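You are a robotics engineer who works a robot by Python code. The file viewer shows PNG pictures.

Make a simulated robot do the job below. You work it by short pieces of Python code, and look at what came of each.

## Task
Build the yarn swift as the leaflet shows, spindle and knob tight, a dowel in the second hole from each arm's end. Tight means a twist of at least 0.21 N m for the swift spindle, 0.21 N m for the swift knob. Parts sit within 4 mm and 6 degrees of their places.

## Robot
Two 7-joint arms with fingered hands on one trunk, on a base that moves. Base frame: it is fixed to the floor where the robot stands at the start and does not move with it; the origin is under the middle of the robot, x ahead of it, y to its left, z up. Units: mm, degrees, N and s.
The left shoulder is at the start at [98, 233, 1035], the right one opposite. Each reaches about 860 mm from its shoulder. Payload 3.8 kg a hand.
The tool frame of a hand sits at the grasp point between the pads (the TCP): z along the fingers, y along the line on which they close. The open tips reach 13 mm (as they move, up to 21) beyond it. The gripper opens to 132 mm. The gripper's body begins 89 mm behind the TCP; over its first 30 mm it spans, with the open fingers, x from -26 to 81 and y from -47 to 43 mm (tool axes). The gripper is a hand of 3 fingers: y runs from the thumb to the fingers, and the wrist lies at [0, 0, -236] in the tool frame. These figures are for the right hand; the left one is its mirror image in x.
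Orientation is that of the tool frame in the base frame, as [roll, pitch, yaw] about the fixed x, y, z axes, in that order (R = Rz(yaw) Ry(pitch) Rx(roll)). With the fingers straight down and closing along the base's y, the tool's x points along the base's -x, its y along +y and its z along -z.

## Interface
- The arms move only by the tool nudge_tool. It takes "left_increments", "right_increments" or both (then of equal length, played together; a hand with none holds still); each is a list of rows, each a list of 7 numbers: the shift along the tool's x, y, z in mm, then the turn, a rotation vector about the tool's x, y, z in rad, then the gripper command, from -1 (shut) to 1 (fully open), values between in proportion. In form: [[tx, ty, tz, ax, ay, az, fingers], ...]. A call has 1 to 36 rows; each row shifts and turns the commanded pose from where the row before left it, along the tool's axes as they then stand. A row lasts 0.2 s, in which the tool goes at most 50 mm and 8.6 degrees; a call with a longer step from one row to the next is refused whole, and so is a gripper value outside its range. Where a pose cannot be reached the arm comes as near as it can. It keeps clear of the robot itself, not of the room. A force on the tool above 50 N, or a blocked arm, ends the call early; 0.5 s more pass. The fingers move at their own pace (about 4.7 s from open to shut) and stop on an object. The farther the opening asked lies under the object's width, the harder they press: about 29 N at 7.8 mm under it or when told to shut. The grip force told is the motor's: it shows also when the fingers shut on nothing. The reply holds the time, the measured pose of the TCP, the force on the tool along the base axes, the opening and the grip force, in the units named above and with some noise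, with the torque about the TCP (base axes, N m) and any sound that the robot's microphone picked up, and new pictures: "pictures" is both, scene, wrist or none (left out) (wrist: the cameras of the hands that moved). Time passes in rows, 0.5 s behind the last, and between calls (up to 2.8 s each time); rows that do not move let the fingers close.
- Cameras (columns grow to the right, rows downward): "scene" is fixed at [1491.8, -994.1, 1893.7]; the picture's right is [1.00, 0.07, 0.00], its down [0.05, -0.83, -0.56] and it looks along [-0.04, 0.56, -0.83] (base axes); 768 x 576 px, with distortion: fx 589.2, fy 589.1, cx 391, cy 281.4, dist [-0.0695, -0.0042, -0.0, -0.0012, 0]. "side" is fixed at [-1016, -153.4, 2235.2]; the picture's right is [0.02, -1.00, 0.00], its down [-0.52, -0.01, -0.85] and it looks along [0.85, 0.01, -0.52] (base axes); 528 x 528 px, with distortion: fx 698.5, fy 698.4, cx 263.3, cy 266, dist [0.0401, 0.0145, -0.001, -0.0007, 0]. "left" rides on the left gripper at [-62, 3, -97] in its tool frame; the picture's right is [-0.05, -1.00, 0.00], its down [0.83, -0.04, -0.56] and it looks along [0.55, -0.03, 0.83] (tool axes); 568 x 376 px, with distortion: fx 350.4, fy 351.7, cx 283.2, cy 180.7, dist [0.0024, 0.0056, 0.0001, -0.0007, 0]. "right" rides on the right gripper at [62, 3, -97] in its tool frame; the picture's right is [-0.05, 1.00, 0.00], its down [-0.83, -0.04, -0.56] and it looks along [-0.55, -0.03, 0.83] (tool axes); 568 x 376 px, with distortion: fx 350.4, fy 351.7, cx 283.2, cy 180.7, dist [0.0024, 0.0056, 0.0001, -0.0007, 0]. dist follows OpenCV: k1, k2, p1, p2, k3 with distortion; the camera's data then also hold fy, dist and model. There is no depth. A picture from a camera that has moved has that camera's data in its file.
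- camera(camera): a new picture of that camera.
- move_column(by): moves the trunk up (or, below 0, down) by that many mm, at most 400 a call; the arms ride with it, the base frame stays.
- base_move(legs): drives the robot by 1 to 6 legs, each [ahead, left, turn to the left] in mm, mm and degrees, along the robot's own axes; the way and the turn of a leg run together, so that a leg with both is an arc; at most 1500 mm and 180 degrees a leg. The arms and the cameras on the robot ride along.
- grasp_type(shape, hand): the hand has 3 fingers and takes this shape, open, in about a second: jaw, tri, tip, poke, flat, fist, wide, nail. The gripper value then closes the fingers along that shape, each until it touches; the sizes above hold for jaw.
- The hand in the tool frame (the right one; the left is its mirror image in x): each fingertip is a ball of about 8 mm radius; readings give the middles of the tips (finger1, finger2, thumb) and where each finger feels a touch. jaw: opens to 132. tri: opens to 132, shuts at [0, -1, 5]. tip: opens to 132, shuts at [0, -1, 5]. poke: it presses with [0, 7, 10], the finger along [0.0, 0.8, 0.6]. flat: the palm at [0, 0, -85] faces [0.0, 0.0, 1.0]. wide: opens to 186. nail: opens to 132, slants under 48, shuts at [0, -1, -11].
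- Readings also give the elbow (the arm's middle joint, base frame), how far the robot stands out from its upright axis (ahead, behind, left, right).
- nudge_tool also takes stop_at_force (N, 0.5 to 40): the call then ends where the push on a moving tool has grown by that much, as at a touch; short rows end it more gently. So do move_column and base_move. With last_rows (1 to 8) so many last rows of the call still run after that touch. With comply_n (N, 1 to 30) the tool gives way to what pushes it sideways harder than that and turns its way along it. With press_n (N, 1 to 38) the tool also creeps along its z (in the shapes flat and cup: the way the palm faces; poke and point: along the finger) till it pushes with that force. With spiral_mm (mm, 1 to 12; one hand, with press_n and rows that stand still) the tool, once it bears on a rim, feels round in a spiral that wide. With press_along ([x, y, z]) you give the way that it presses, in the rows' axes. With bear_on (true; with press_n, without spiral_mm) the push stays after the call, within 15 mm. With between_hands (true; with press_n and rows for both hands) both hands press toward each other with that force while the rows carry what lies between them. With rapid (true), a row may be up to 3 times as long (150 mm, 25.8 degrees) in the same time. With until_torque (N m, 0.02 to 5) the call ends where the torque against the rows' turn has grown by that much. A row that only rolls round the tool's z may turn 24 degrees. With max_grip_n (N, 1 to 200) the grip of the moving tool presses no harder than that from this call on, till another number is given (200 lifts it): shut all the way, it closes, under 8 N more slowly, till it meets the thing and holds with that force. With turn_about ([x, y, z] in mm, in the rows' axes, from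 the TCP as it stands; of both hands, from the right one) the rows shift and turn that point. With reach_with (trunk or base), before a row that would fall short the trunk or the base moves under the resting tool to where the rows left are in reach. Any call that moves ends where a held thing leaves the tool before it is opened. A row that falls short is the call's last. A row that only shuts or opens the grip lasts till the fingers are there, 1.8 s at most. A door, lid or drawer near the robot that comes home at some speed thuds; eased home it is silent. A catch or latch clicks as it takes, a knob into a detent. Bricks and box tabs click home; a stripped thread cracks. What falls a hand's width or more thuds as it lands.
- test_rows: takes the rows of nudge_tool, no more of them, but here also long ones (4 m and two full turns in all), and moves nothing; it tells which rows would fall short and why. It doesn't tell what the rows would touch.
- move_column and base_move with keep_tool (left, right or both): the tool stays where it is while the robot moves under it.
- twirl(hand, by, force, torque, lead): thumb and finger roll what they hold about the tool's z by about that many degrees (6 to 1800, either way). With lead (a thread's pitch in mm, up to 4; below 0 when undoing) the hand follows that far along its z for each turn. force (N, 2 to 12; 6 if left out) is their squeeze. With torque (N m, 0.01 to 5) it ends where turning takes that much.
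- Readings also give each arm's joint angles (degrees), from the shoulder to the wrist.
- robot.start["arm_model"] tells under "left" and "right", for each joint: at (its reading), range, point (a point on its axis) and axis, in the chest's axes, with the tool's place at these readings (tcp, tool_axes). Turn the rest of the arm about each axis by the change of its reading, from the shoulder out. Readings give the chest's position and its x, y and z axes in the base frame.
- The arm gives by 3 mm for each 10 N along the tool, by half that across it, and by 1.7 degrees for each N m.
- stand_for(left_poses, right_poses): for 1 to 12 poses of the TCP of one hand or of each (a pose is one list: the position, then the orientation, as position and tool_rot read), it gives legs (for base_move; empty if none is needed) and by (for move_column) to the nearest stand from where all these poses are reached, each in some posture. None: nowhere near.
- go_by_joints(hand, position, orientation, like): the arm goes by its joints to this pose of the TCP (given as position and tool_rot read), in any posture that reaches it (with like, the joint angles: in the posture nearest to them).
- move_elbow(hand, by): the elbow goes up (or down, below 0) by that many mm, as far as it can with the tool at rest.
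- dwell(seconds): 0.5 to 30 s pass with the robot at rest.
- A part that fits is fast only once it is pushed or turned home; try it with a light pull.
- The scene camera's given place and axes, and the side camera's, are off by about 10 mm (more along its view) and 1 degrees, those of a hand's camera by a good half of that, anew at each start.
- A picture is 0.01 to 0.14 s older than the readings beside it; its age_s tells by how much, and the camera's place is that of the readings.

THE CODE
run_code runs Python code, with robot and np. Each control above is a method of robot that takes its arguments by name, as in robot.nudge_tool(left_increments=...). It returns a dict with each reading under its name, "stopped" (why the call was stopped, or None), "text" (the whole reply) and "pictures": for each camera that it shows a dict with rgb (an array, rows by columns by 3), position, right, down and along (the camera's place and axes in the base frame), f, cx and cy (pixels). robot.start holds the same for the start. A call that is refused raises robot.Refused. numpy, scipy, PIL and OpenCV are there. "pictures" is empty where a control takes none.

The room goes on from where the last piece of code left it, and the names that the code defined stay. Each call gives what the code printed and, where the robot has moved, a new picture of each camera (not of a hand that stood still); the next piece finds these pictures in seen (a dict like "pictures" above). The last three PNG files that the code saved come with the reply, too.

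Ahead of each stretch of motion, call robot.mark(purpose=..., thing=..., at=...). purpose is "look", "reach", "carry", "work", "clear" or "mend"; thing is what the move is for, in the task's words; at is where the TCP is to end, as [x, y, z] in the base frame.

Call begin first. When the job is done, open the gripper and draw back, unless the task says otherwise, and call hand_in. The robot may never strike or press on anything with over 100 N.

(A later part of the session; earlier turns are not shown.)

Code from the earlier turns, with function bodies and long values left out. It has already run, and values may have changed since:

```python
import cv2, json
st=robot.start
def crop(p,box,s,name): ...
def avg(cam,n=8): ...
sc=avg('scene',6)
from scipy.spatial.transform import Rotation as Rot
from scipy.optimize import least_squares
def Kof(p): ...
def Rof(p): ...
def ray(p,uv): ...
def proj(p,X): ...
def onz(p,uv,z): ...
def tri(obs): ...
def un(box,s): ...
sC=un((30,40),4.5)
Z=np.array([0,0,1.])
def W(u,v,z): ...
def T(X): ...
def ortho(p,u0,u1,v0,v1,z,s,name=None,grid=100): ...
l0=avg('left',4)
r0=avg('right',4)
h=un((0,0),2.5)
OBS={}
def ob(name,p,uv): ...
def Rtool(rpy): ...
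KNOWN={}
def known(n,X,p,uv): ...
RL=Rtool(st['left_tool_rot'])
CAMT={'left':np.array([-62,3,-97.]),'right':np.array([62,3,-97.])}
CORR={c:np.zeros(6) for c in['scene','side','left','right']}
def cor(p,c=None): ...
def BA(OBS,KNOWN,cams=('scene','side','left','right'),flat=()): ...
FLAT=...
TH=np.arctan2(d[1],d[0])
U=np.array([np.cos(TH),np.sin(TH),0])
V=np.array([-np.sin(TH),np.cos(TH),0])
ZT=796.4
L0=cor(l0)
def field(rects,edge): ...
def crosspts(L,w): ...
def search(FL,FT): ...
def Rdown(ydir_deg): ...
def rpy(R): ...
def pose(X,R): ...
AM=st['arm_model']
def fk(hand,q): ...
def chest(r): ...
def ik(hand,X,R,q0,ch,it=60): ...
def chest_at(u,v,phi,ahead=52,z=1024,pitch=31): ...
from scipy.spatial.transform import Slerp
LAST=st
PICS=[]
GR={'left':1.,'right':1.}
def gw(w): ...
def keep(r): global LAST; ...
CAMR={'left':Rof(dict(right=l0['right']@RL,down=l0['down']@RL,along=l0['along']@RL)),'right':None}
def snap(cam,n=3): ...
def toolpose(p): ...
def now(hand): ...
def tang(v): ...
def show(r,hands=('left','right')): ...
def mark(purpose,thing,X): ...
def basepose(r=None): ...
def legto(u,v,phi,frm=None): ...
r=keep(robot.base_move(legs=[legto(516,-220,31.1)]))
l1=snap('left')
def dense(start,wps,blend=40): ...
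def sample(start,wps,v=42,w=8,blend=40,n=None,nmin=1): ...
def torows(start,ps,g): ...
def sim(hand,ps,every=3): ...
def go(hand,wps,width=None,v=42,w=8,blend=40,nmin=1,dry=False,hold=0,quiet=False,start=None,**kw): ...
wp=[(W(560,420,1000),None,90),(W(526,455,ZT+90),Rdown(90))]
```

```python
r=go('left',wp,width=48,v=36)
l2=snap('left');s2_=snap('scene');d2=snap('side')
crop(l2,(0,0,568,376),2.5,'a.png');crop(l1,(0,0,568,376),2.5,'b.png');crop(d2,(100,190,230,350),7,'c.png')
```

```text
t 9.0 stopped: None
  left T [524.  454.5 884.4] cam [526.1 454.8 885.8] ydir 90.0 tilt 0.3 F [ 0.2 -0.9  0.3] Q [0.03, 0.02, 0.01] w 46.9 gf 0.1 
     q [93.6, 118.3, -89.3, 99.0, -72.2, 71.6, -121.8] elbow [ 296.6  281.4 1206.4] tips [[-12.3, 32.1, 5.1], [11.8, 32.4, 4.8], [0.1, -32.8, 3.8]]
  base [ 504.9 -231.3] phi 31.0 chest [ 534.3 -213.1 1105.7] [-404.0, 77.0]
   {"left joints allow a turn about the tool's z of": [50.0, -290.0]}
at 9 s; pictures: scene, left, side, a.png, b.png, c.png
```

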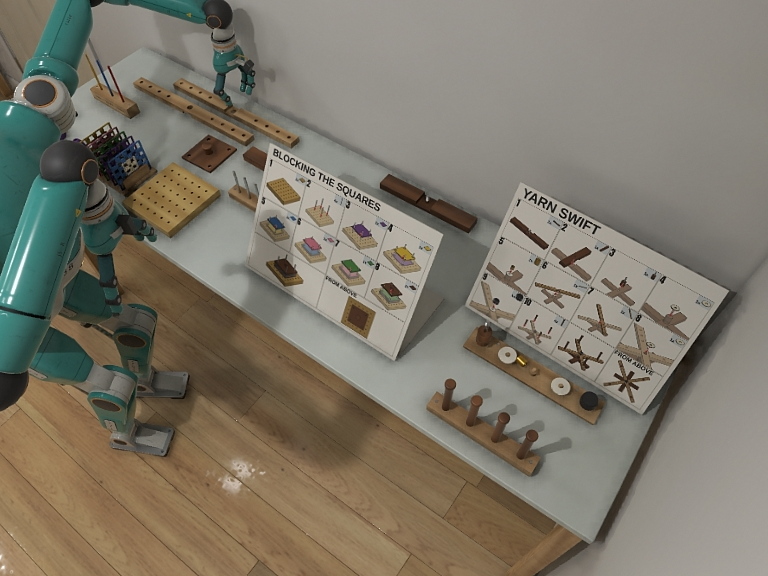

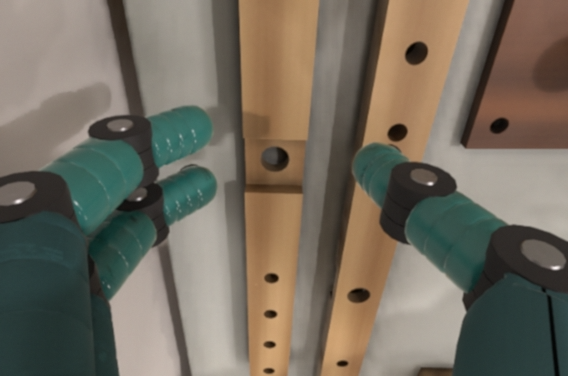

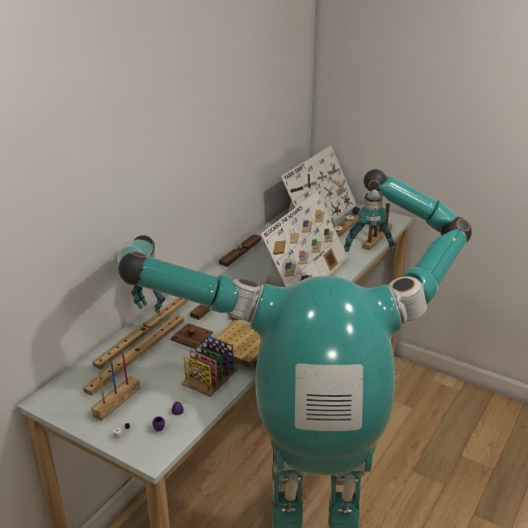

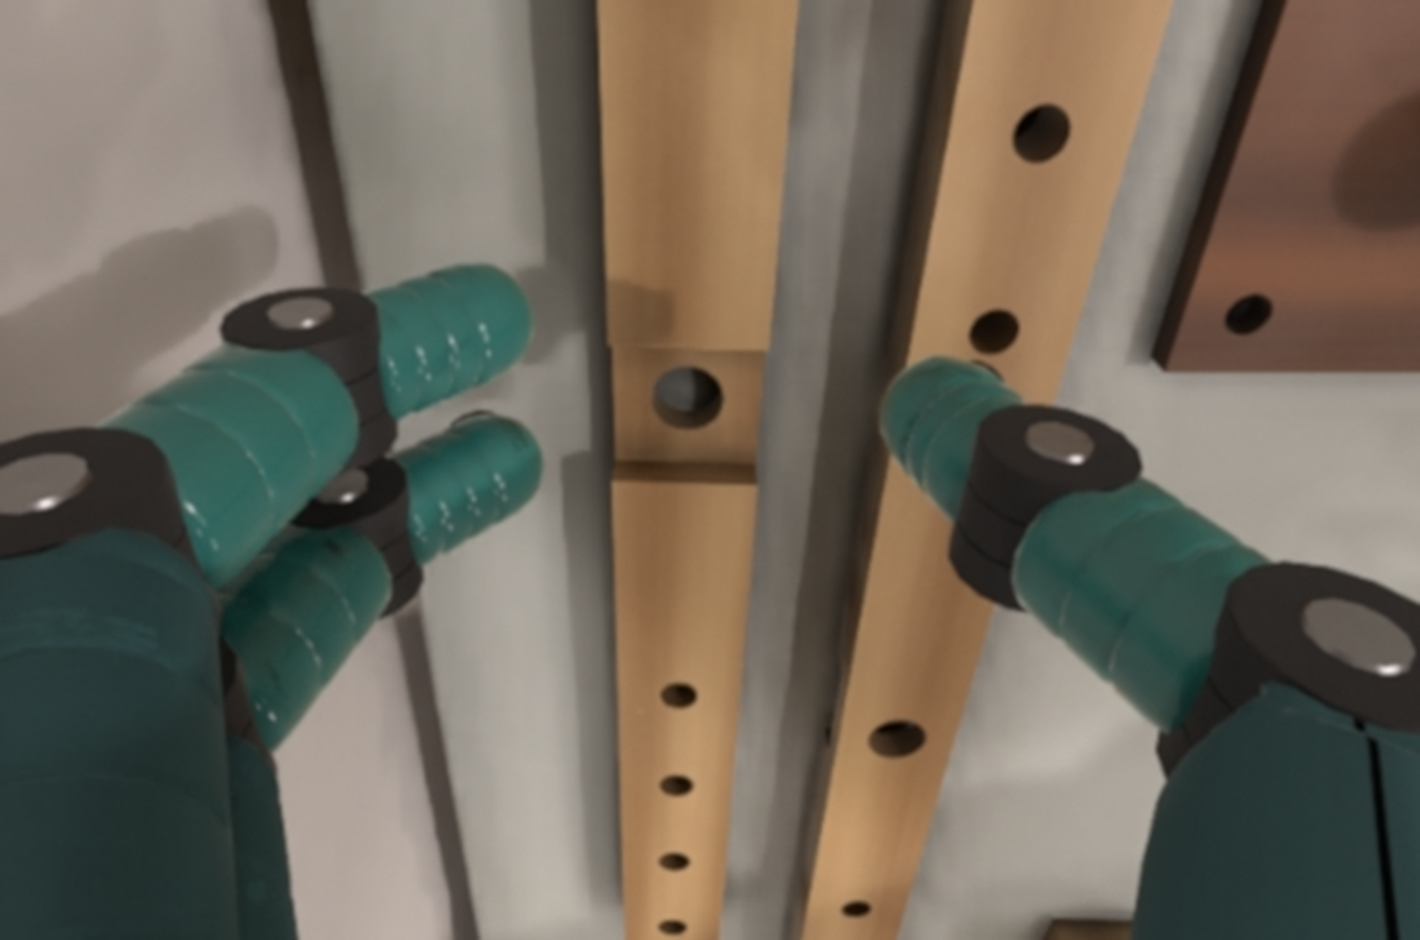

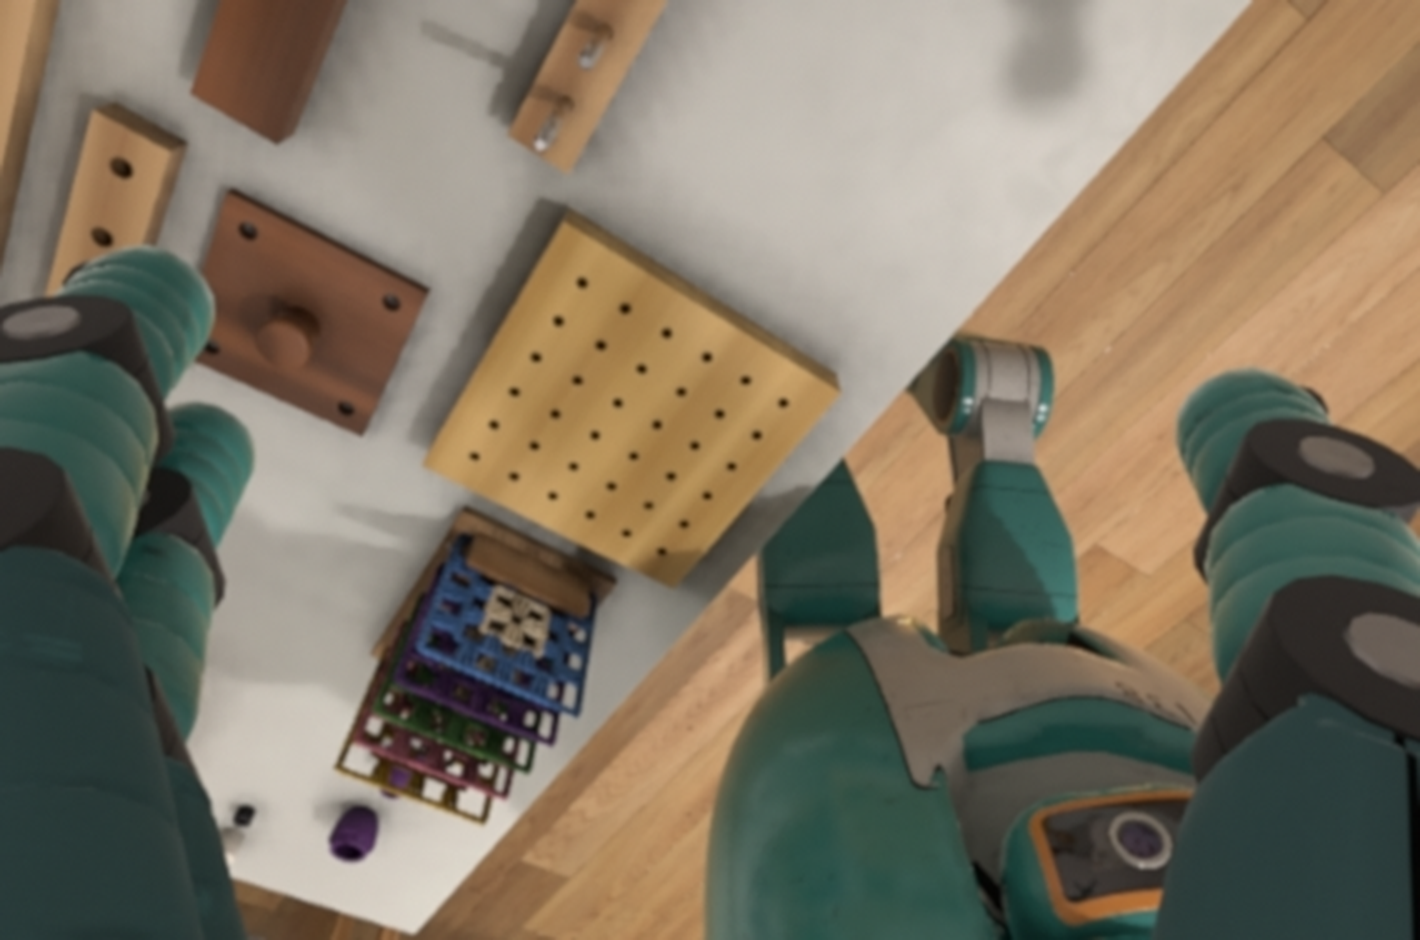

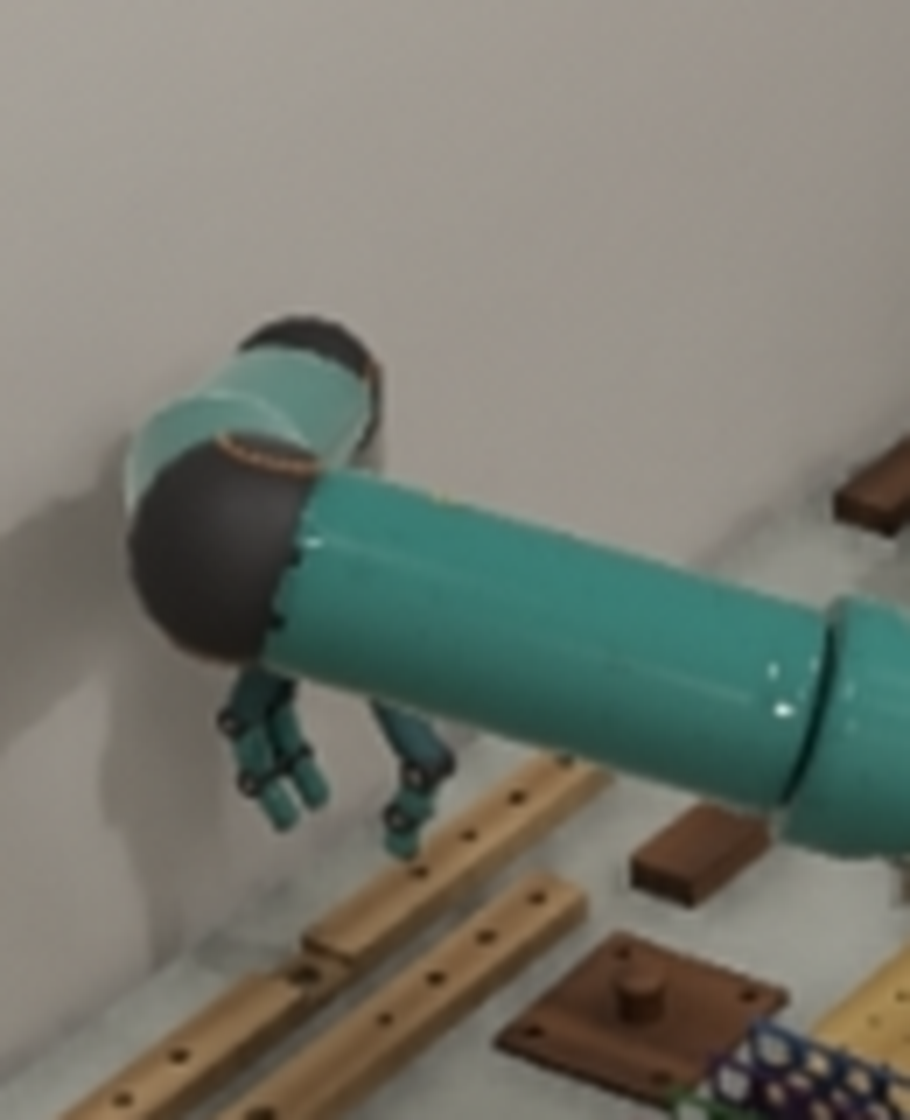

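```python
def blob(p,uv,rad=8,dark=True,frac=.5):
    g=p['rgb'].astype(float)[...,0]; s=6
    x0,y0=int(round(uv[0]))-rad,int(round(uv[1]))-rad
    a=cv2.getRectSubPix(g.astype(np.float32),(2*rad+1,2*rad+1),(x0+rad,y0+rad));a=cv2.resize(a,None,fx=s,fy=s,interpolation=cv2.INTER_CUBIC)
    bg=np.median(np.r_[a[0],a[-1],a[:,0],a[:,-1]]);c=a.shape[0]//2;lo=a[c-s:c+s,c-s:c+s].mean()
    m=(a<lo+frac*(bg-lo)) if dark else (a>lo+frac*(bg-lo))
    n,lab=cv2.connectedComponents(m.astype(np.uint8));ys,xs=np.nonzero(lab==lab[c,c])
    out=(x0+(xs.mean()+.5)/s-.5,y0+(ys.mean()+.5)/s-.5)
    return out if np.hypot(out[0]-uv[0],out[1]-uv[1])<1.5 else uv
for n,q,rad in[('bh_FL',(662,552),4),('bh_FR',(783,403),4),('bh_BR',(582,283),4),('bh_BL',(474,456),4),('lid_BR',(247,230),7),('lid_FR',(391,302),7),('lid_FL',(346,409),6),('armU_h8',(121,167),8),('armU_h7',(101,236),7)]: ob(n,l1,blob(l1,h(*q),rad))
ob('bh_BL',sc,sC(639,587));ob('tab_FL',l1,h(415,934));ob('bc_FR',l1,h(839,391));ob('bc_FL',l1,h(679,589));ob('yel_TB',l1,h(335,769));ob('yel_TF',l1,h(486,823));ob('blu_TF',l1,h(578,714))
for n,q,rad in[('armU_h7',(1041,132),15),('armU_h6',(994,331),13),('armU_c',(896,738),14),('armU_h4',(856,908),8),('lid_BL',(1248,314),13),('armL_h4',(678,694),10),('armL_h3',(676,785),9),('armL_h2',(674,861),8),('armL_h1',(672,927),7)]: ob(n,l2,blob(l2,h(*q),rad))
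for n,q in[('armU_h6',(866,379)),('armU_h4',(622,252)),('armL_h4',(811,257)),('armL_h3',(767,236)),('armL_h2',(724,215))]: ob(n,sc,blob(sc,sC(*q),3))
PL,RL=toolpose(l0);PR,RR=toolpose(r0)
for n,(Pp,Rr,t) in dict(lf1=(PL,RL,[-12,74.2,5]),lf2=(PL,RL,[12,74.2,5]),lth=(PL,RL,[0,-74.8,3.6]),rf1=(PR,RR,[12,74.2,5]),rf2=(PR,RR,[-12,74.2,5]),rth=(PR,RR,[0,-74.8,3.6]),lw=(PL,RL,[0,0,-236]),rw=(PR,RR,[0,0,-236])).items(): KNOWN[n]=Pp+Rr@t
X,R=toolpose(l2);dF=un((100,190),7)
known('l2f1',X+R@[-12,32.2,5],l2,h(480,311));known('l2f2',X+R@[12,32.2,5],l2,h(497,461));known('l2th',X+R@[0,-32.8,3.8],l2,h(936,409))
ob('l2f1',d2,dF(317,797));ob('l2f2',d2,dF(284,819));ob('l2th',d2,dF(403,845))
FLAT[1]=FLAT[1]+('armU_h6','armU_h4','armL_h4','armL_h3','armL_h2');FLAT[4]+=('bh_BL',)
C,P=BA(OBS,KNOWN,flat=FLAT);CORR.update(C)
for c in C: print(c,C[c].round(2).tolist())
for n in P:
    if n not in KNOWN: print(n,T(P[n]),end='; ')
L2=cor(l2)
def onplane(p,uv,X0,n):
    o,d=ray(p,uv);return o+d*((X0-o)@n)/(d@n)
print()
for nm,q,x in[('f dip',(300,313),-21.5),('f pip',(35,483),-23),('t dip',(1060,441),-10),('t pip',(1357,636),-11.5)]: print(nm,R.T@(onplane(L2,h(*q),X+R@[x,0,0],R[:,0])-X))
za=P['armU_c'][2]
print('L arm',[T(onz(L2,h(*q),za)) for q in[(598,5),(798,5),(609,346),(769,351),(612,479),(758,486),(624,935),(720,935)]])
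print('tab edge',[T(onz(L2,h(*q),P['tab_FL'][2])) for q in[(307,5),(357,280),(478,935)]])
```

```text
scene [] rms 0.23
side [] rms 0.20
left [('l2f1', [-1.9, 0.8]), ('l2f2', [-2.2, 1.1]), ('l2th', [4.3, 2.4])] rms 1.21
left [('bh_FL', [-0.5, -1.3]), ('bc_FL', [-2.9, -0.4]), ('yel_TF', [-0.2, 1.2]), ('blu_TF', [0.6, 1.4])] rms 0.74
left [('lf1', [1.5, -2.8])] rms 1.03
right [('bc_FR', [-0.1, 1.5]), ('rf1', [-0.5, -2.1])] rms 0.73
side [] rms 0.36
scene [1.19, -1.63, 0.27, 0.65, -0.43, -0.51]
side [-1.21, 3.02, -0.15, 0.56, -0.33, 0.12]
left [-0.86, 3.02, -3.99, 0.4, -0.11, 0.28]
right [-1.15, -6.55, -4.62, 0.01, -0.24, -0.66]
tab_backleft [  2.2 530.8 797.8]; tab_frontright [1803.    -0.7  797.8]; armU_h1 [169.2 391.  819.7]; armU_c [380.2 392.7 819.8]; armU_h8 [590.8 395.1 819.7]; armU_h7 [550.7 394.6 819.8]; armL_h1 [275.6 455.8 819.7]; armL_h8 [697.1 460.1 819.7]; leafY_TL [1365.7  433.8 1066.6]; leafY_TR [1785.7  420.2 1066.7]; leafY_BR [1780.9  271.6  804.5]; leafB_TL [ 892.2  232.8 1066.6]; leafB_BR [1312.6   84.8  803.6]; dow1 [1456.1   54.9  926.5]; dow2 [1511.3   54.8  926.6]; dow3 [1566.8   54.4  926.6]; dow4 [1621.8   54.4  926.6]; wash2 [1619.6  224.5  821.6]; lid [552.  299.5 830.6]; baseL_FL [998.  465.6 817.7]; baseL_BL [998.3 502.6 818.1]; baseL_BR [1258.   504.7  820.6]; redtip [219.1 291.8 953.2]; white [ 65.3 189.6 823.2]; tab_FL [  1.   -0.2 797.8]; cup [149.8 110.4 836.1]; bh_FL [537.5  61.8 825. ]; bh_FR [663.1  61.8 824.9]; bh_BR [663.2 187.1 824.8]; bc_FL [516.4  41.  824.9]; bc_FR [687.3  41.7 824.6]; lid_BL [512.3 335.  809.7]; lid_BR [587.  339.2 808.7]; lid_FR [590.7 264.  808.7]; lid_FL [515.2 260.5 809.1]; rack_FR [485.   66.5 807.1]; yel_TB [350.1 168.8 906.2]; yel_TF [351.7  70.7 909.3]; blu_TB [471.9 168.5 907.1]; blu_TF [471.7  70.6 909.1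]; bh_BL [537.5 187.  824.8]; armU_h6 [510.4 394.1 819.7]; armU_h4 [289.3 391.9 819.7]; armL_h4 [395.9 457.4 819.7]; armL_h3 [355.7 456.9 819.7]; armL_h2 [315.7 456.4 819.7]; 
f dip [-21.5  44.5 -17.3]
f pip [-23.   50.3 -50.4]
t dip [-10.  -38.7 -18.2]
t pip [-11.5 -52.5 -49.5]
L arm [array([568. , 476.2, 819.8]), array([569.7, 441.9, 819.8]), array([503.4, 475.3, 819.8]), array([503.7, 441.2, 819.8]), array([468.9, 475.1, 819.8]), array([468.4, 440.8, 819.8]), array([269.9, 473.2, 819.8]), array([271. , 438.8, 819.8])]
tab edge [array([562.7, 534.6, 797.8]), array([506.4, 534.7, 797.8]), array([226.3, 533.9, 797.8])]
at 9 s; pictures: none, as the robot has not moved
```

```python
ZT=797.8
def grip(hand,width=0,n=1,quiet=False,**kw):
    GR[hand]=gw(width);r=keep(robot.nudge_tool(**{hand+'_increments':[[0,0,0,0,0,0,GR[hand]]]*n},**kw))
    if not quiet: show(r,[hand])
    return r
r=go('left',[(W(524,458.5,ZT+17),Rdown(90.6))],width=44,v=20)
l3=snap('left')
if not r['stopped'] and np.linalg.norm(r['left_wrist_force'])<4:
    r=grip('left',0);l4=snap('left');print(r['text'])
    crop(l4,(0,0,568,376),2.5,'b.png')
crop(l3,(0,0,568,376),2.5,'a.png')
```

```text
t 10.5 stopped: None
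  left T [523.3 458.8 814.3] cam [524.4 457.6 815.3] ydir 90.6 tilt 0.4 F [-0.5  1.6  4.2] Q [0.13, 0.01, -0.01] w 44.5 gf 0.0 
     q [87.0, 113.5, -94.5, 97.5, -72.7, 58.8, -121.7] elbow [ 316.7  294.3 1195.7] tips [[-12.1, 30.4, 4.6], [12.2, 30.1, 5.4], [-0.2, -30.5, 4.5]]
  base [ 504.9 -231.3] phi 31.0 chest [ 534.3 -213.6 1105.8] [-404.0, 77.0]
   {'left_touch': [[-8.1, 28.3, 14.7], [13.4, 29.0, 14.5], None], "left joints allow a turn about the tool's z of": [50.0, -290.0]}
at 11 s; pictures: scene, left, side, a.png
```

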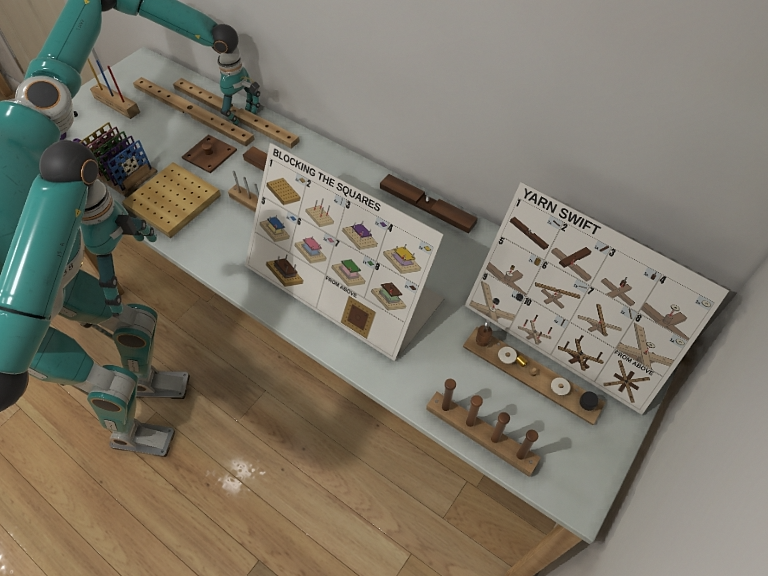

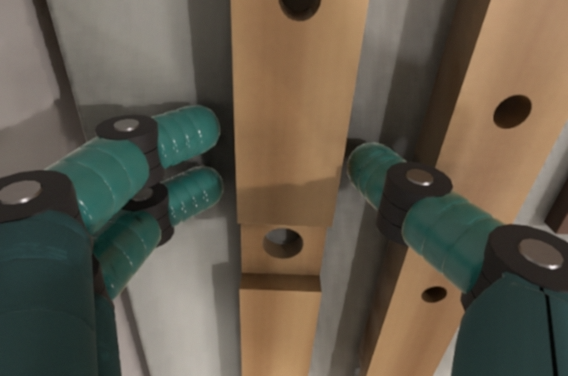

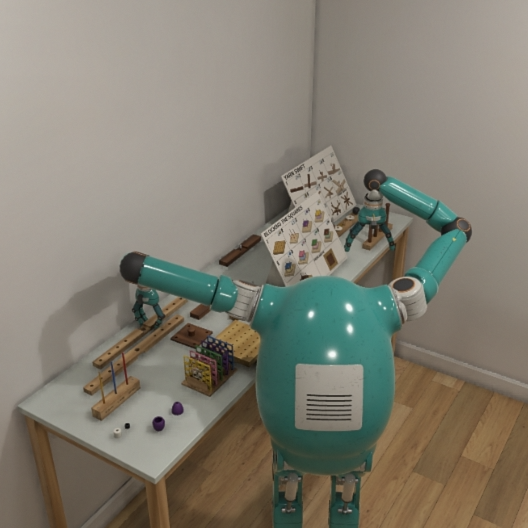

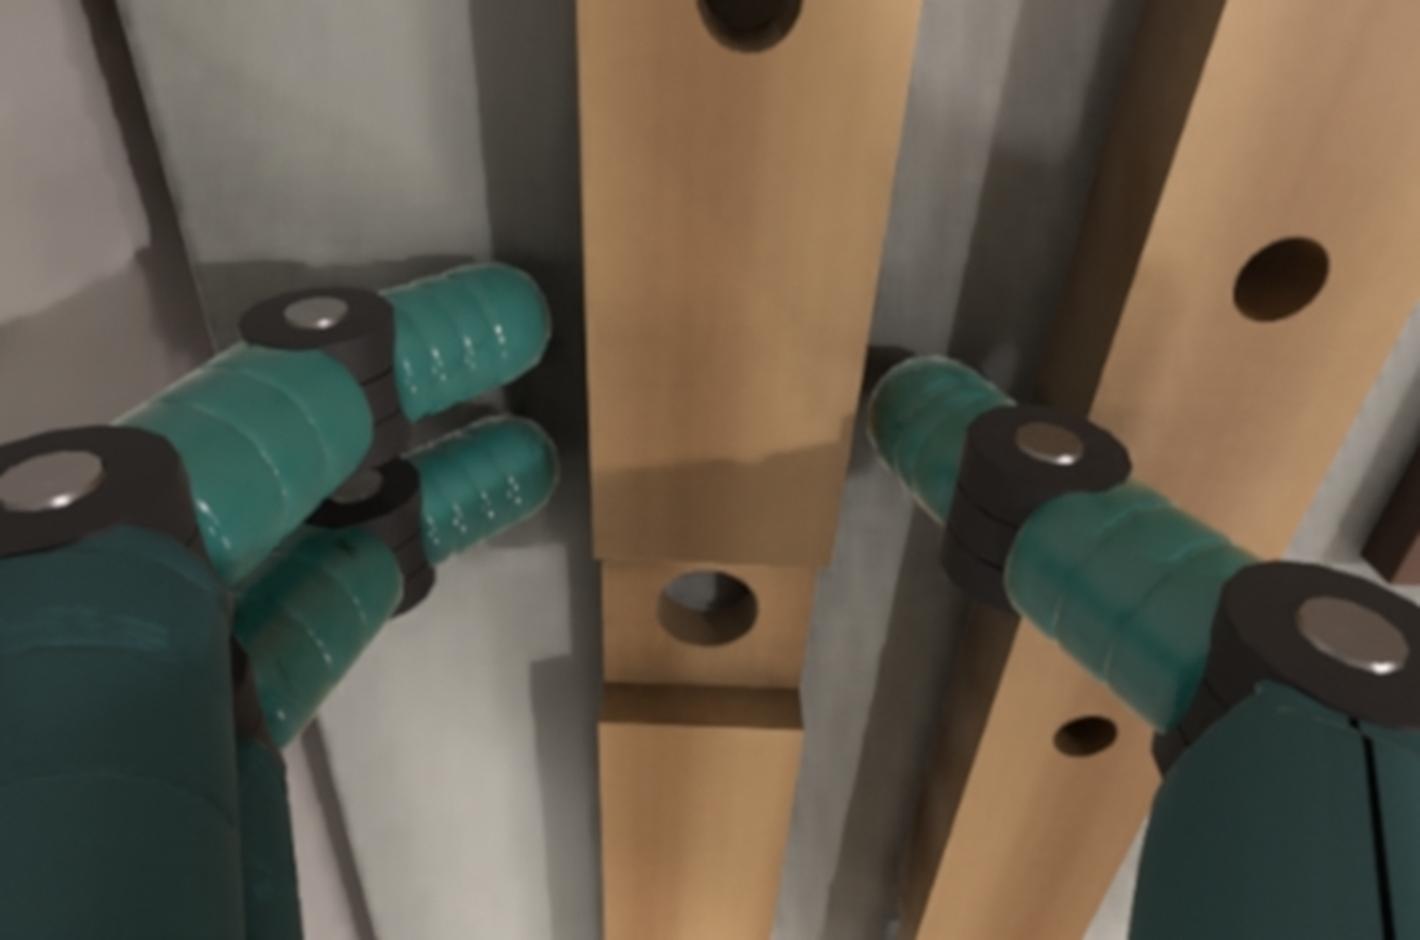

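```python
ZT=801.7
def BA(OBS,KNOWN,cams=('scene','side','left','right'),flat=(),zfix={},verbose=True):
    names=[n for n in OBS if n not in KNOWN and len(OBS[n])>1]
    X0=np.array([tri([(cor(p),uv) for p,uv in OBS[n]])[0] for n in names])
    pics={}
    for n in OBS:
        if n in KNOWN or n in names:
            for p,uv in OBS[n]: pics.setdefault(id(p),(p,[]))[1].append((n,uv))
    sig={'scene':[8,8,14,.7,.7,.7],'side':[8,8,14,.7,.7,.7],'left':[4,4,7,.5,.5,.5],'right':[4,4,7,.5,.5,.5]}
    def f(x,rep=False):
        C=dict(CORR);C.update({c:x[6*i:6*i+6] for i,c in enumerate(cams)})
        P=dict(KNOWN);P.update(zip(names,x[6*len(cams):].reshape(-1,3)))
        r=[C[c]/sig[c] for c in cams]
        for p,l in pics.values():
            e=proj(cor(p,C[p['cam']]),[P[n] for n,uv in l])-np.array([uv for n,uv in l])
            w=np.array([((.4 if n not in KNOWN else 1.) if p['cam'] in('scene','side') else (.5 if n not in KNOWN else 2.5)) for n,uv in l])
            r.append((e/w[:,None]).ravel())
            if rep and verbose: print(p['cam'],[(n,ee.round(1).tolist()) for (n,uv),ee in zip(l,e) if np.abs(ee).max()>1.2],'rms %.2f'%np.sqrt((e**2).mean()))
        for g in flat:
            z=np.array([P[n][2] for n in g]);r.append((z-z.mean())/.3)
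        r.append(np.array([(P[n][2]-z)/.5 for n,z in zfix.items()]))
        if rep: return C,P
        return np.concatenate(r)
    s=least_squares(f,np.concatenate([CORR[c] for c in cams]+[X0.ravel()]),loss='soft_l1',f_scale=2)
    return f(s.x,True)
ob('armU_h6',l3,h(1281,279));ob('armU_h5',l3,h(1085,736));ob('armU_h5',sc,blob(sc,sC(820,355),3))
for n,a,b in[('n1',(609,346),(595,558)),('n2',(769,351),(831,566)),('n3',(612,479),(598,723)),('n4',(758,486),(804,729)),('armL_c',(688,397),(707,608))]: ob(n,l2,h(*a));ob(n,l3,h(*b))
FLAT[1]+=('n1','n2','n3','n4','armU_h5');ZFIX={'tab_FL':ZT,'tab_backleft':ZT,'tab_frontright':ZT}
C,P=BA(OBS,KNOWN,flat=FLAT,zfix=ZFIX);CORR.update(C)
for c in C: print(c,C[c].round(2).tolist())
for n in P:
    if n not in KNOWN: print(n,T(P[n]),end='; ')
```

```text
scene [('bc_FR', [-1.5, -0.6]), ('lf1', [0.5, 1.4]), ('armU_h6', [9.9, 5.1])] rms 1.16
side [] rms 0.26
left [('armU_h6', [22.1, -77.5]), ('l2f1', [-1.1, 2.3]), ('l2f2', [-1.5, 1.7]), ('l2th', [2.7, 2.8]), ('n1', [2.1, 0.0]), ('n2', [2.1, -0.0]), ('n3', [1.6, 0.7]), ('n4', [1.5, -0.0]), ('armL_c', [1.5, -0.1])] rms 13.87
left [('armU_h7', [-1.4, 0.6]), ('bc_FL', [-2.6, -0.3])] rms 0.64
left [('lf1', [3.8, -0.8]), ('lf2', [2.3, -0.2]), ('lth', [-4.3, 0.4])] rms 1.81
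right [('rf1', [-0.6, -1.6]), ('rf2', [0.2, 1.4])] rms 0.59
left [] rms 0.60
side [] rms 0.46
scene [1.21, 2.15, -2.27, 0.74, -0.41, -0.43]
side [-3.88, 5.87, -0.36, 0.66, -0.22, 0.25]
left [-1.19, 2.62, -5.66, 0.28, 0.09, 0.46]
right [-0.27, -7.04, -4.82, -0.23, -0.55, -0.81]
tab_backleft [  4.1 530.2 801.5]; tab_frontright [1804.    -4.8  801.5]; armU_h1 [170.8 390.6 822. ]; armU_c [381.6 392.6 822. ]; armU_h8 [593.3 393.6 822. ]; armU_h7 [551.8 394.3 821.8]; armL_h1 [277.5 455.7 822. ]; armL_h8 [699.3 458.7 822. ]; leafY_TL [1368.4  430.8 1068.3]; leafY_TR [1788.1  416.  1068.4]; leafY_BR [1782.6  267.4  807.2]; leafB_TL [ 894.4  231.  1068.3]; leafB_BR [1314.5   82.4  805.1]; dow1 [1458.2   52.   928.2]; dow2 [1513.3   51.8  928.2]; dow3 [1568.7   51.2  928.2]; dow4 [1623.7   51.2  928.2]; wash2 [1621.6  221.   823.8]; lid [553.6 298.7 832.4]; baseL_FL [1000.5  463.6  819.7]; baseL_BL [1000.8  500.7  820.1]; baseL_BR [1260.7  502.   822.8]; redtip [220.4 291.4 955. ]; white [ 66.7 189.  825.2]; tab_FL [  3.2  -0.2 801.5]; cup [150.7 109.8 838. ]; bh_FL [538.3  60.5 826.7]; bh_FR [664.5  60.8 826.5]; bh_BR [664.7 186.3 826.4]; bc_FL [517.4  39.5 826.6]; bc_FR [687.5  40.1 826.3]; lid_BL [513.2 334.5 811.4]; lid_BR [588.9 337.9 810.6]; lid_FR [592.4 263.  810.4]; lid_FL [516.9 259.6 810.7]; rack_FR [486.   65.8 808.5]; yel_TB [351.2 168.2 907.8]; yel_TF [352.8  70.4 910. ]; blu_TB [473.2 167.8 908.5]; blu_TF [472.7  70.4 909.3]; bh_BL [539.3 186.3 826.5]; armU_h6 [551.  392.9 822.2]; armU_h4 [290.8 391.9 822. ]; armL_h4 [397.7 457.1 822. ]; armL_h3 [357.6 456.7 822. ]; armL_h2 [317.6 456.2 822. ]; armU_h5 [470.8 392.3 822.1]; n1 [504.8 473.8 822. ]; n2 [505.1 439.9 822.1]; n3 [470.2 473.8 822.2]; n4 [470.  439.7 822.1]; armL_c [488.8 456.8 814.2];
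at 11 s; pictures: none, as the robot has not moved
```

```python
OBS['armU_h7'].append(OBS['armU_h6'].pop())
OBS['bc_FR']=[o for o in OBS['bc_FR'] if o[0] is not l1];OBS['bc_FL']=[o for o in OBS['bc_FL'] if o[0] is not l1]
C,P=BA(OBS,KNOWN,flat=FLAT,zfix=ZFIX);CORR.update(C)
for c in C: print(c,C[c].round(2).tolist())
for n in P:
    if n[:3] in('arm','n1','n2','n3','n4','bas','tab'): print(n,T(P[n]),end='; ')
print()
r=go('left',[(W(524.4,457.3,ZT+16),Rdown(90.5))],quiet=True)
r=grip('left',0);l4=snap('left')
mark('carry','lower swift arm',W(665,458,ZT+16))
r=go('left',[(W(528,457.3,ZT+40),None,15),(W(660,458,ZT+40),None,15),(W(665,458,ZT+25),None)],v=25)
l5=snap('left')
crop(l4,(0,0,568,376),2,'a.png');crop(l5,(0,0,568,376),2,'b.png')
```

```text
scene [('lf1', [0.7, 1.3])] rms 0.29
side [] rms 0.26
left [('armU_h7', [3.2, 0.4]), ('l2f1', [-1.2, 2.7]), ('l2f2', [-1.5, 2.2]), ('l2th', [3.1, 3.2]), ('n1', [2.0, -0.1]), ('n2', [2.1, -0.2]), ('n3', [1.5, 0.6]), ('n4', [1.4, -0.1]), ('armL_c', [1.4, -0.1])] rms 1.34
left [('bh_FL', [-0.5, -1.4])] rms 0.44
left [] rms 0.50
left [('lf1', [3.2, -0.4]), ('lf2', [1.9, 0.3]), ('lth', [-3.7, 0.9])] rms 1.56
right [('bc_FR', [-0.2, 1.5]), ('rf1', [-0.8, -1.4]), ('rf2', [-0.0, 1.5])] rms 0.69
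side [] rms 0.43
scene [0.87, 2.22, -1.08, 0.76, -0.43, -0.44]
side [-3.9, 4.99, -0.16, 0.63, -0.23, 0.22]
left [-1.36, 2.11, -5.36, 0.13, 0.14, 0.46]
right [-0.33, -7.06, -4.86, -0.22, -0.52, -0.8]
tab_backleft [  3.5 529.5 801.5]; tab_frontright [1802.7   -4.7  801.6]; armU_h1 [170.2 390.2 821.8]; armU_c [381.  392.4 821.8]; armU_h8 [592.6 392.9 821.7]; armU_h7 [551.5 393.1 821.8]; armL_h1 [276.5 455.5 821.8]; armL_h8 [698.5 458.5 821.7]; baseL_FL [999.5 463.3 819.6]; baseL_BL [999.9 500.3 820.1]; baseL_BR [1259.6  501.7  822.7]; tab_FL [  2.6  -0.8 801.6]; armU_h6 [511.4 394.  821.7]; armU_h4 [289.7 391.6 821.7]; armL_h4 [397.2 457.  821.7]; armL_h3 [356.9 456.6 821.7]; armL_h2 [316.7 456.1 821.7]; armU_h5 [470.6 392.2 821.8]; n1 [504.7 473.8 821.7]; n2 [505.1 439.9 821.7]; n3 [470.  473.8 821.8]; n4 [469.8 439.7 821.7]; armL_c [488.3 456.9 813.5]; 
t 12.6 stopped: None
  left T [523.1 457.6 814.5] cam [524.1 457.6 816.1] ydir 90.6 tilt 0.1 F [ 0.1 -1.  -0.2] Q [0.02, -0.03, 0.01] w 30.5 gf 28.7 
     q [87.0, 113.5, -94.2, 97.5, -72.8, 59.6, -121.4] elbow [ 320.1  296.5 1195.6] tips [[-12.5, 22.8, 4.5], [12.3, 22.4, 4.8], [-0.3, -23.4, 2.9]]
  base [ 504.9 -231.3] phi 31.0 chest [ 534.3 -213.1 1105.7] [-404.0, 77.0]
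   {'left_mean force': [0.21, 0.18, -0.13], 'left_touch': [[-11.7, 16.9, 4.8], [12.0, 17.0, 5.3], [0.3, -16.5, 3.1]], 'right_mean force': [-0.06, 0.08, -0.22], "left joints allow a turn about the tool's z of": [50.0, -290.0]}
t 14.8 stopped: None
  left T [664.8 456.4 824.3] cam [663.9 455.6 825.7] ydir 90.6 tilt 0.1 F [-0.9 -0.4 -1.6] Q [0.0, -0.06, -0.02] w 30.5 gf 29.0 
     q [90.9, 94.7, -84.8, 86.1, -77.3, 70.3, -109.8] elbow [ 410.5  330.7 1155.6] tips [[-12.5, 22.8, 4.5], [12.3, 22.4, 4.8], [-0.3, -23.4, 2.9]]
  base [ 504.9 -231.3] phi 31.0 chest [ 534.4 -212.9 1105.7] [-404.0, 77.0]
   {'left_touch': [[-11.1, 17.1, 5.0], [11.9, 17.0, 5.3], [-0.8, -16.8, 2.9]], "left joints allow a turn about the tool's z of": [60.0, -280.0]}
at 15 s; pictures: scene, left, side, a.png, b.png
```

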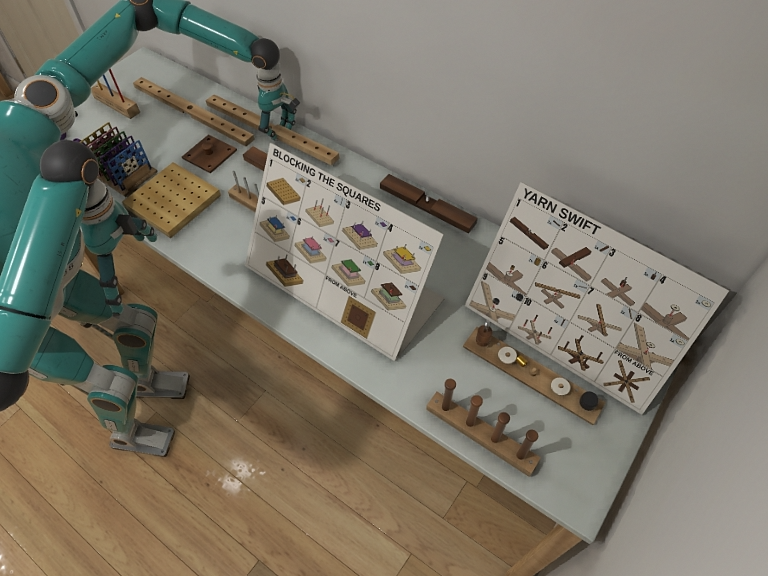

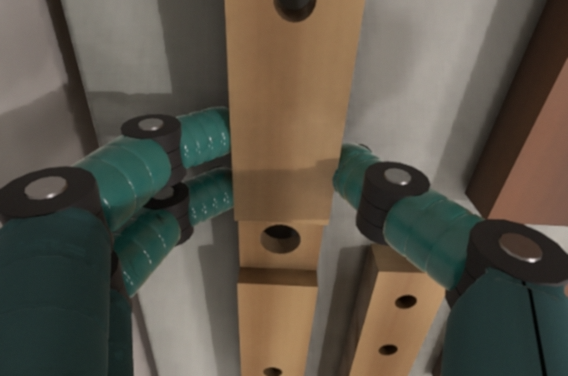

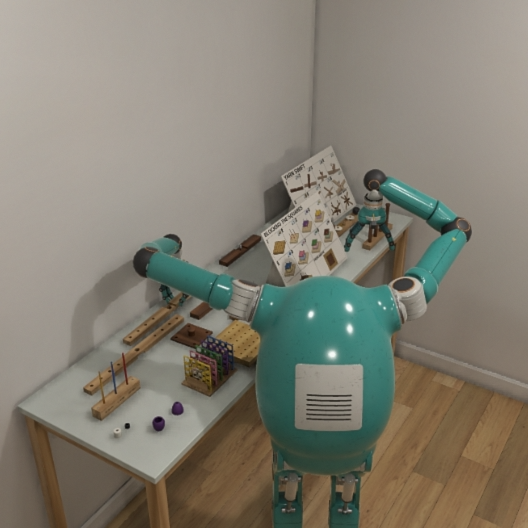

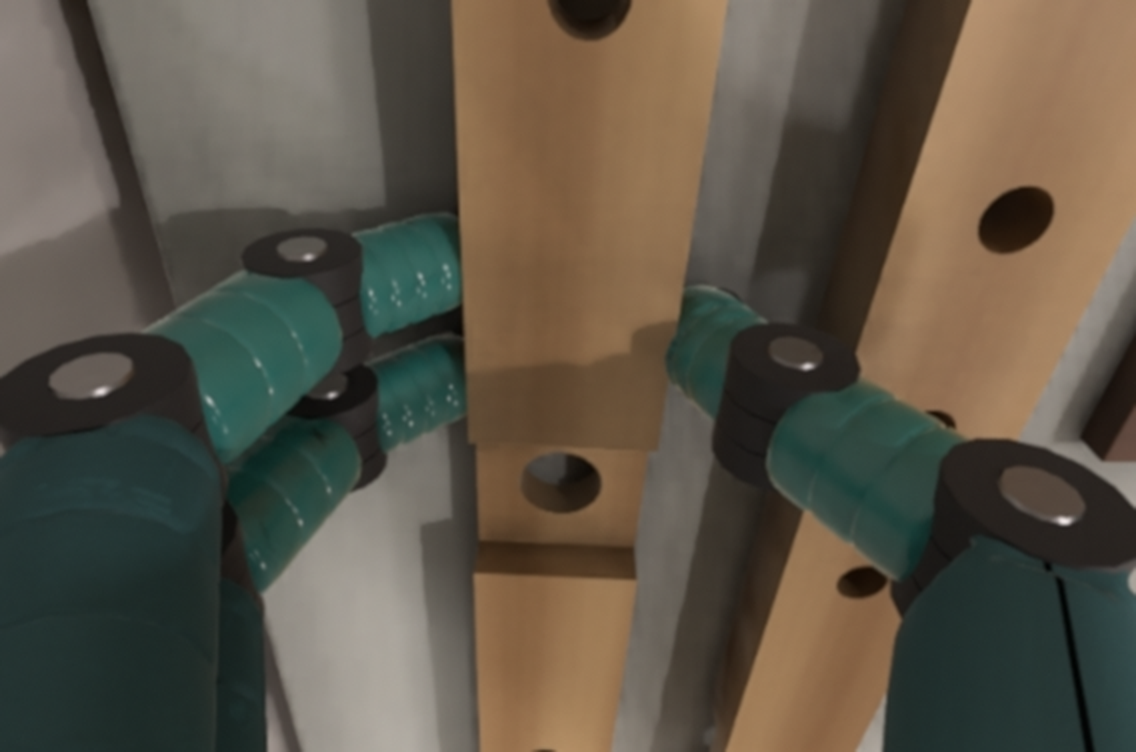

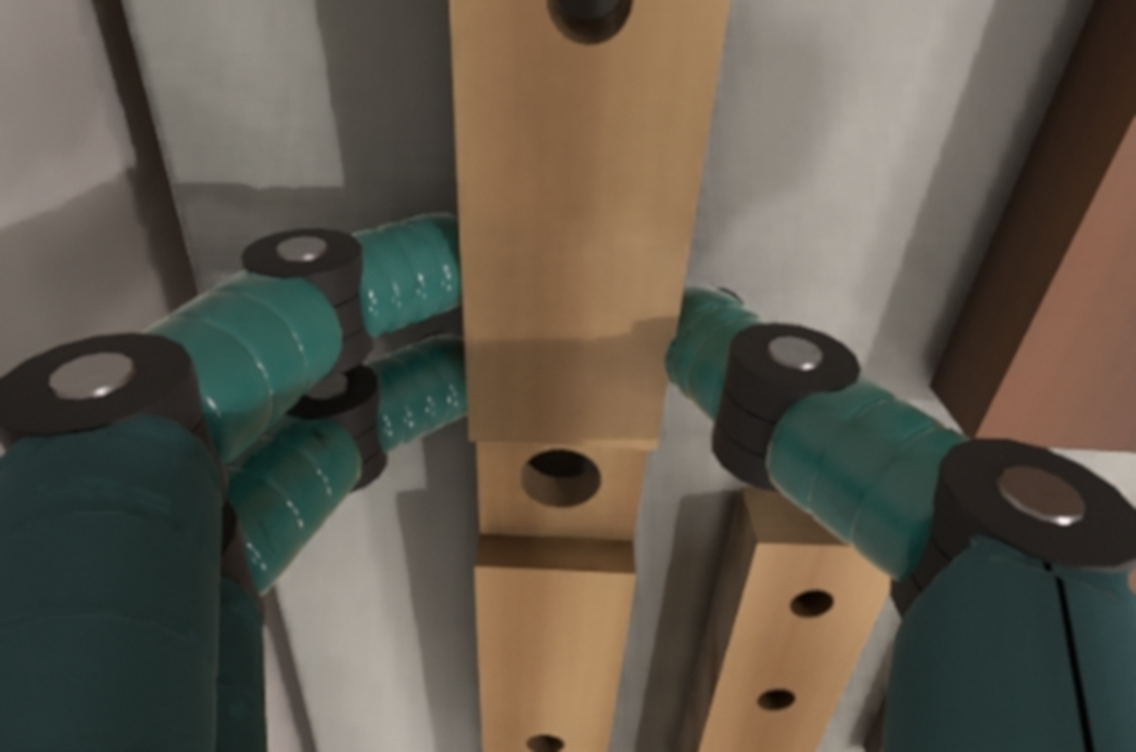

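```python
X,R=now('left')
r=go('left',[(X-10.5*Z,None)],v=5,stop_at_force=5)
mark('clear','lower swift arm',X+35*Z)
r=grip('left',46,quiet=True)
mark('reach','upper swift arm',W(383,392.4,ZT+18))
r=go('left',[(X+50*Z,None,35),(W(383,392.4,ZT+75),Rdown(90.4),35),(W(383,392.4,ZT+42),None)],v=34)
l6=snap('left');crop(l6,(0,0,568,376),2.5,'a.png')
```

```text
t 16.1 stopped: None
  left T [663.7 456.8 815.3] cam [664.  456.8 815.6] ydir 90.6 tilt 0.1 F [-0.3 -1.  -1. ] Q [0.02, 0.0, 0.01] w 30.5 gf 28.7 
     q [89.8, 94.0, -85.1, 85.7, -77.5, 69.1, -109.8] elbow [ 410.7  332.8 1153. ] tips [[-12.5, 22.8, 4.5], [12.3, 22.4, 4.8], [-0.3, -23.4, 2.9]]
  base [ 504.9 -231.3] phi 31.0 chest [ 534.4 -213.  1105.7] [-404.0, 77.0]
   {'left_touch': [[-11.2, 16.6, 3.9], [12.0, 17.3, 5.0], [0.1, -17.4, 3.2]], "left joints allow a turn about the tool's z of": [60.0, -280.0]}
t 20.5 stopped: None
  left T [383.2 394.2 843.5] cam [383.9 394.4 843.8] ydir 90.1 tilt 0.4 F [-1.   0.3 -1.1] Q [0.0, 0.01, 0.02] w 45.1 gf 0.0 
     q [90.3, 139.0, -104.4, 114.2, -73.9, 57.1, -133.1] elbow [ 220.   199.2 1233.6] tips [[-12.2, 31.8, 4.4], [11.8, 30.8, 5.2], [-0.2, -32.2, 5.0]]
  base [ 504.9 -231.3] phi 31.0 chest [ 535.6 -212.1 1104.8] [-404.0, 77.0]
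   {"left joints allow a turn about the tool's z of": [40.0, -360.0]}
at 21 s; pictures: scene, left, side, a.png
```

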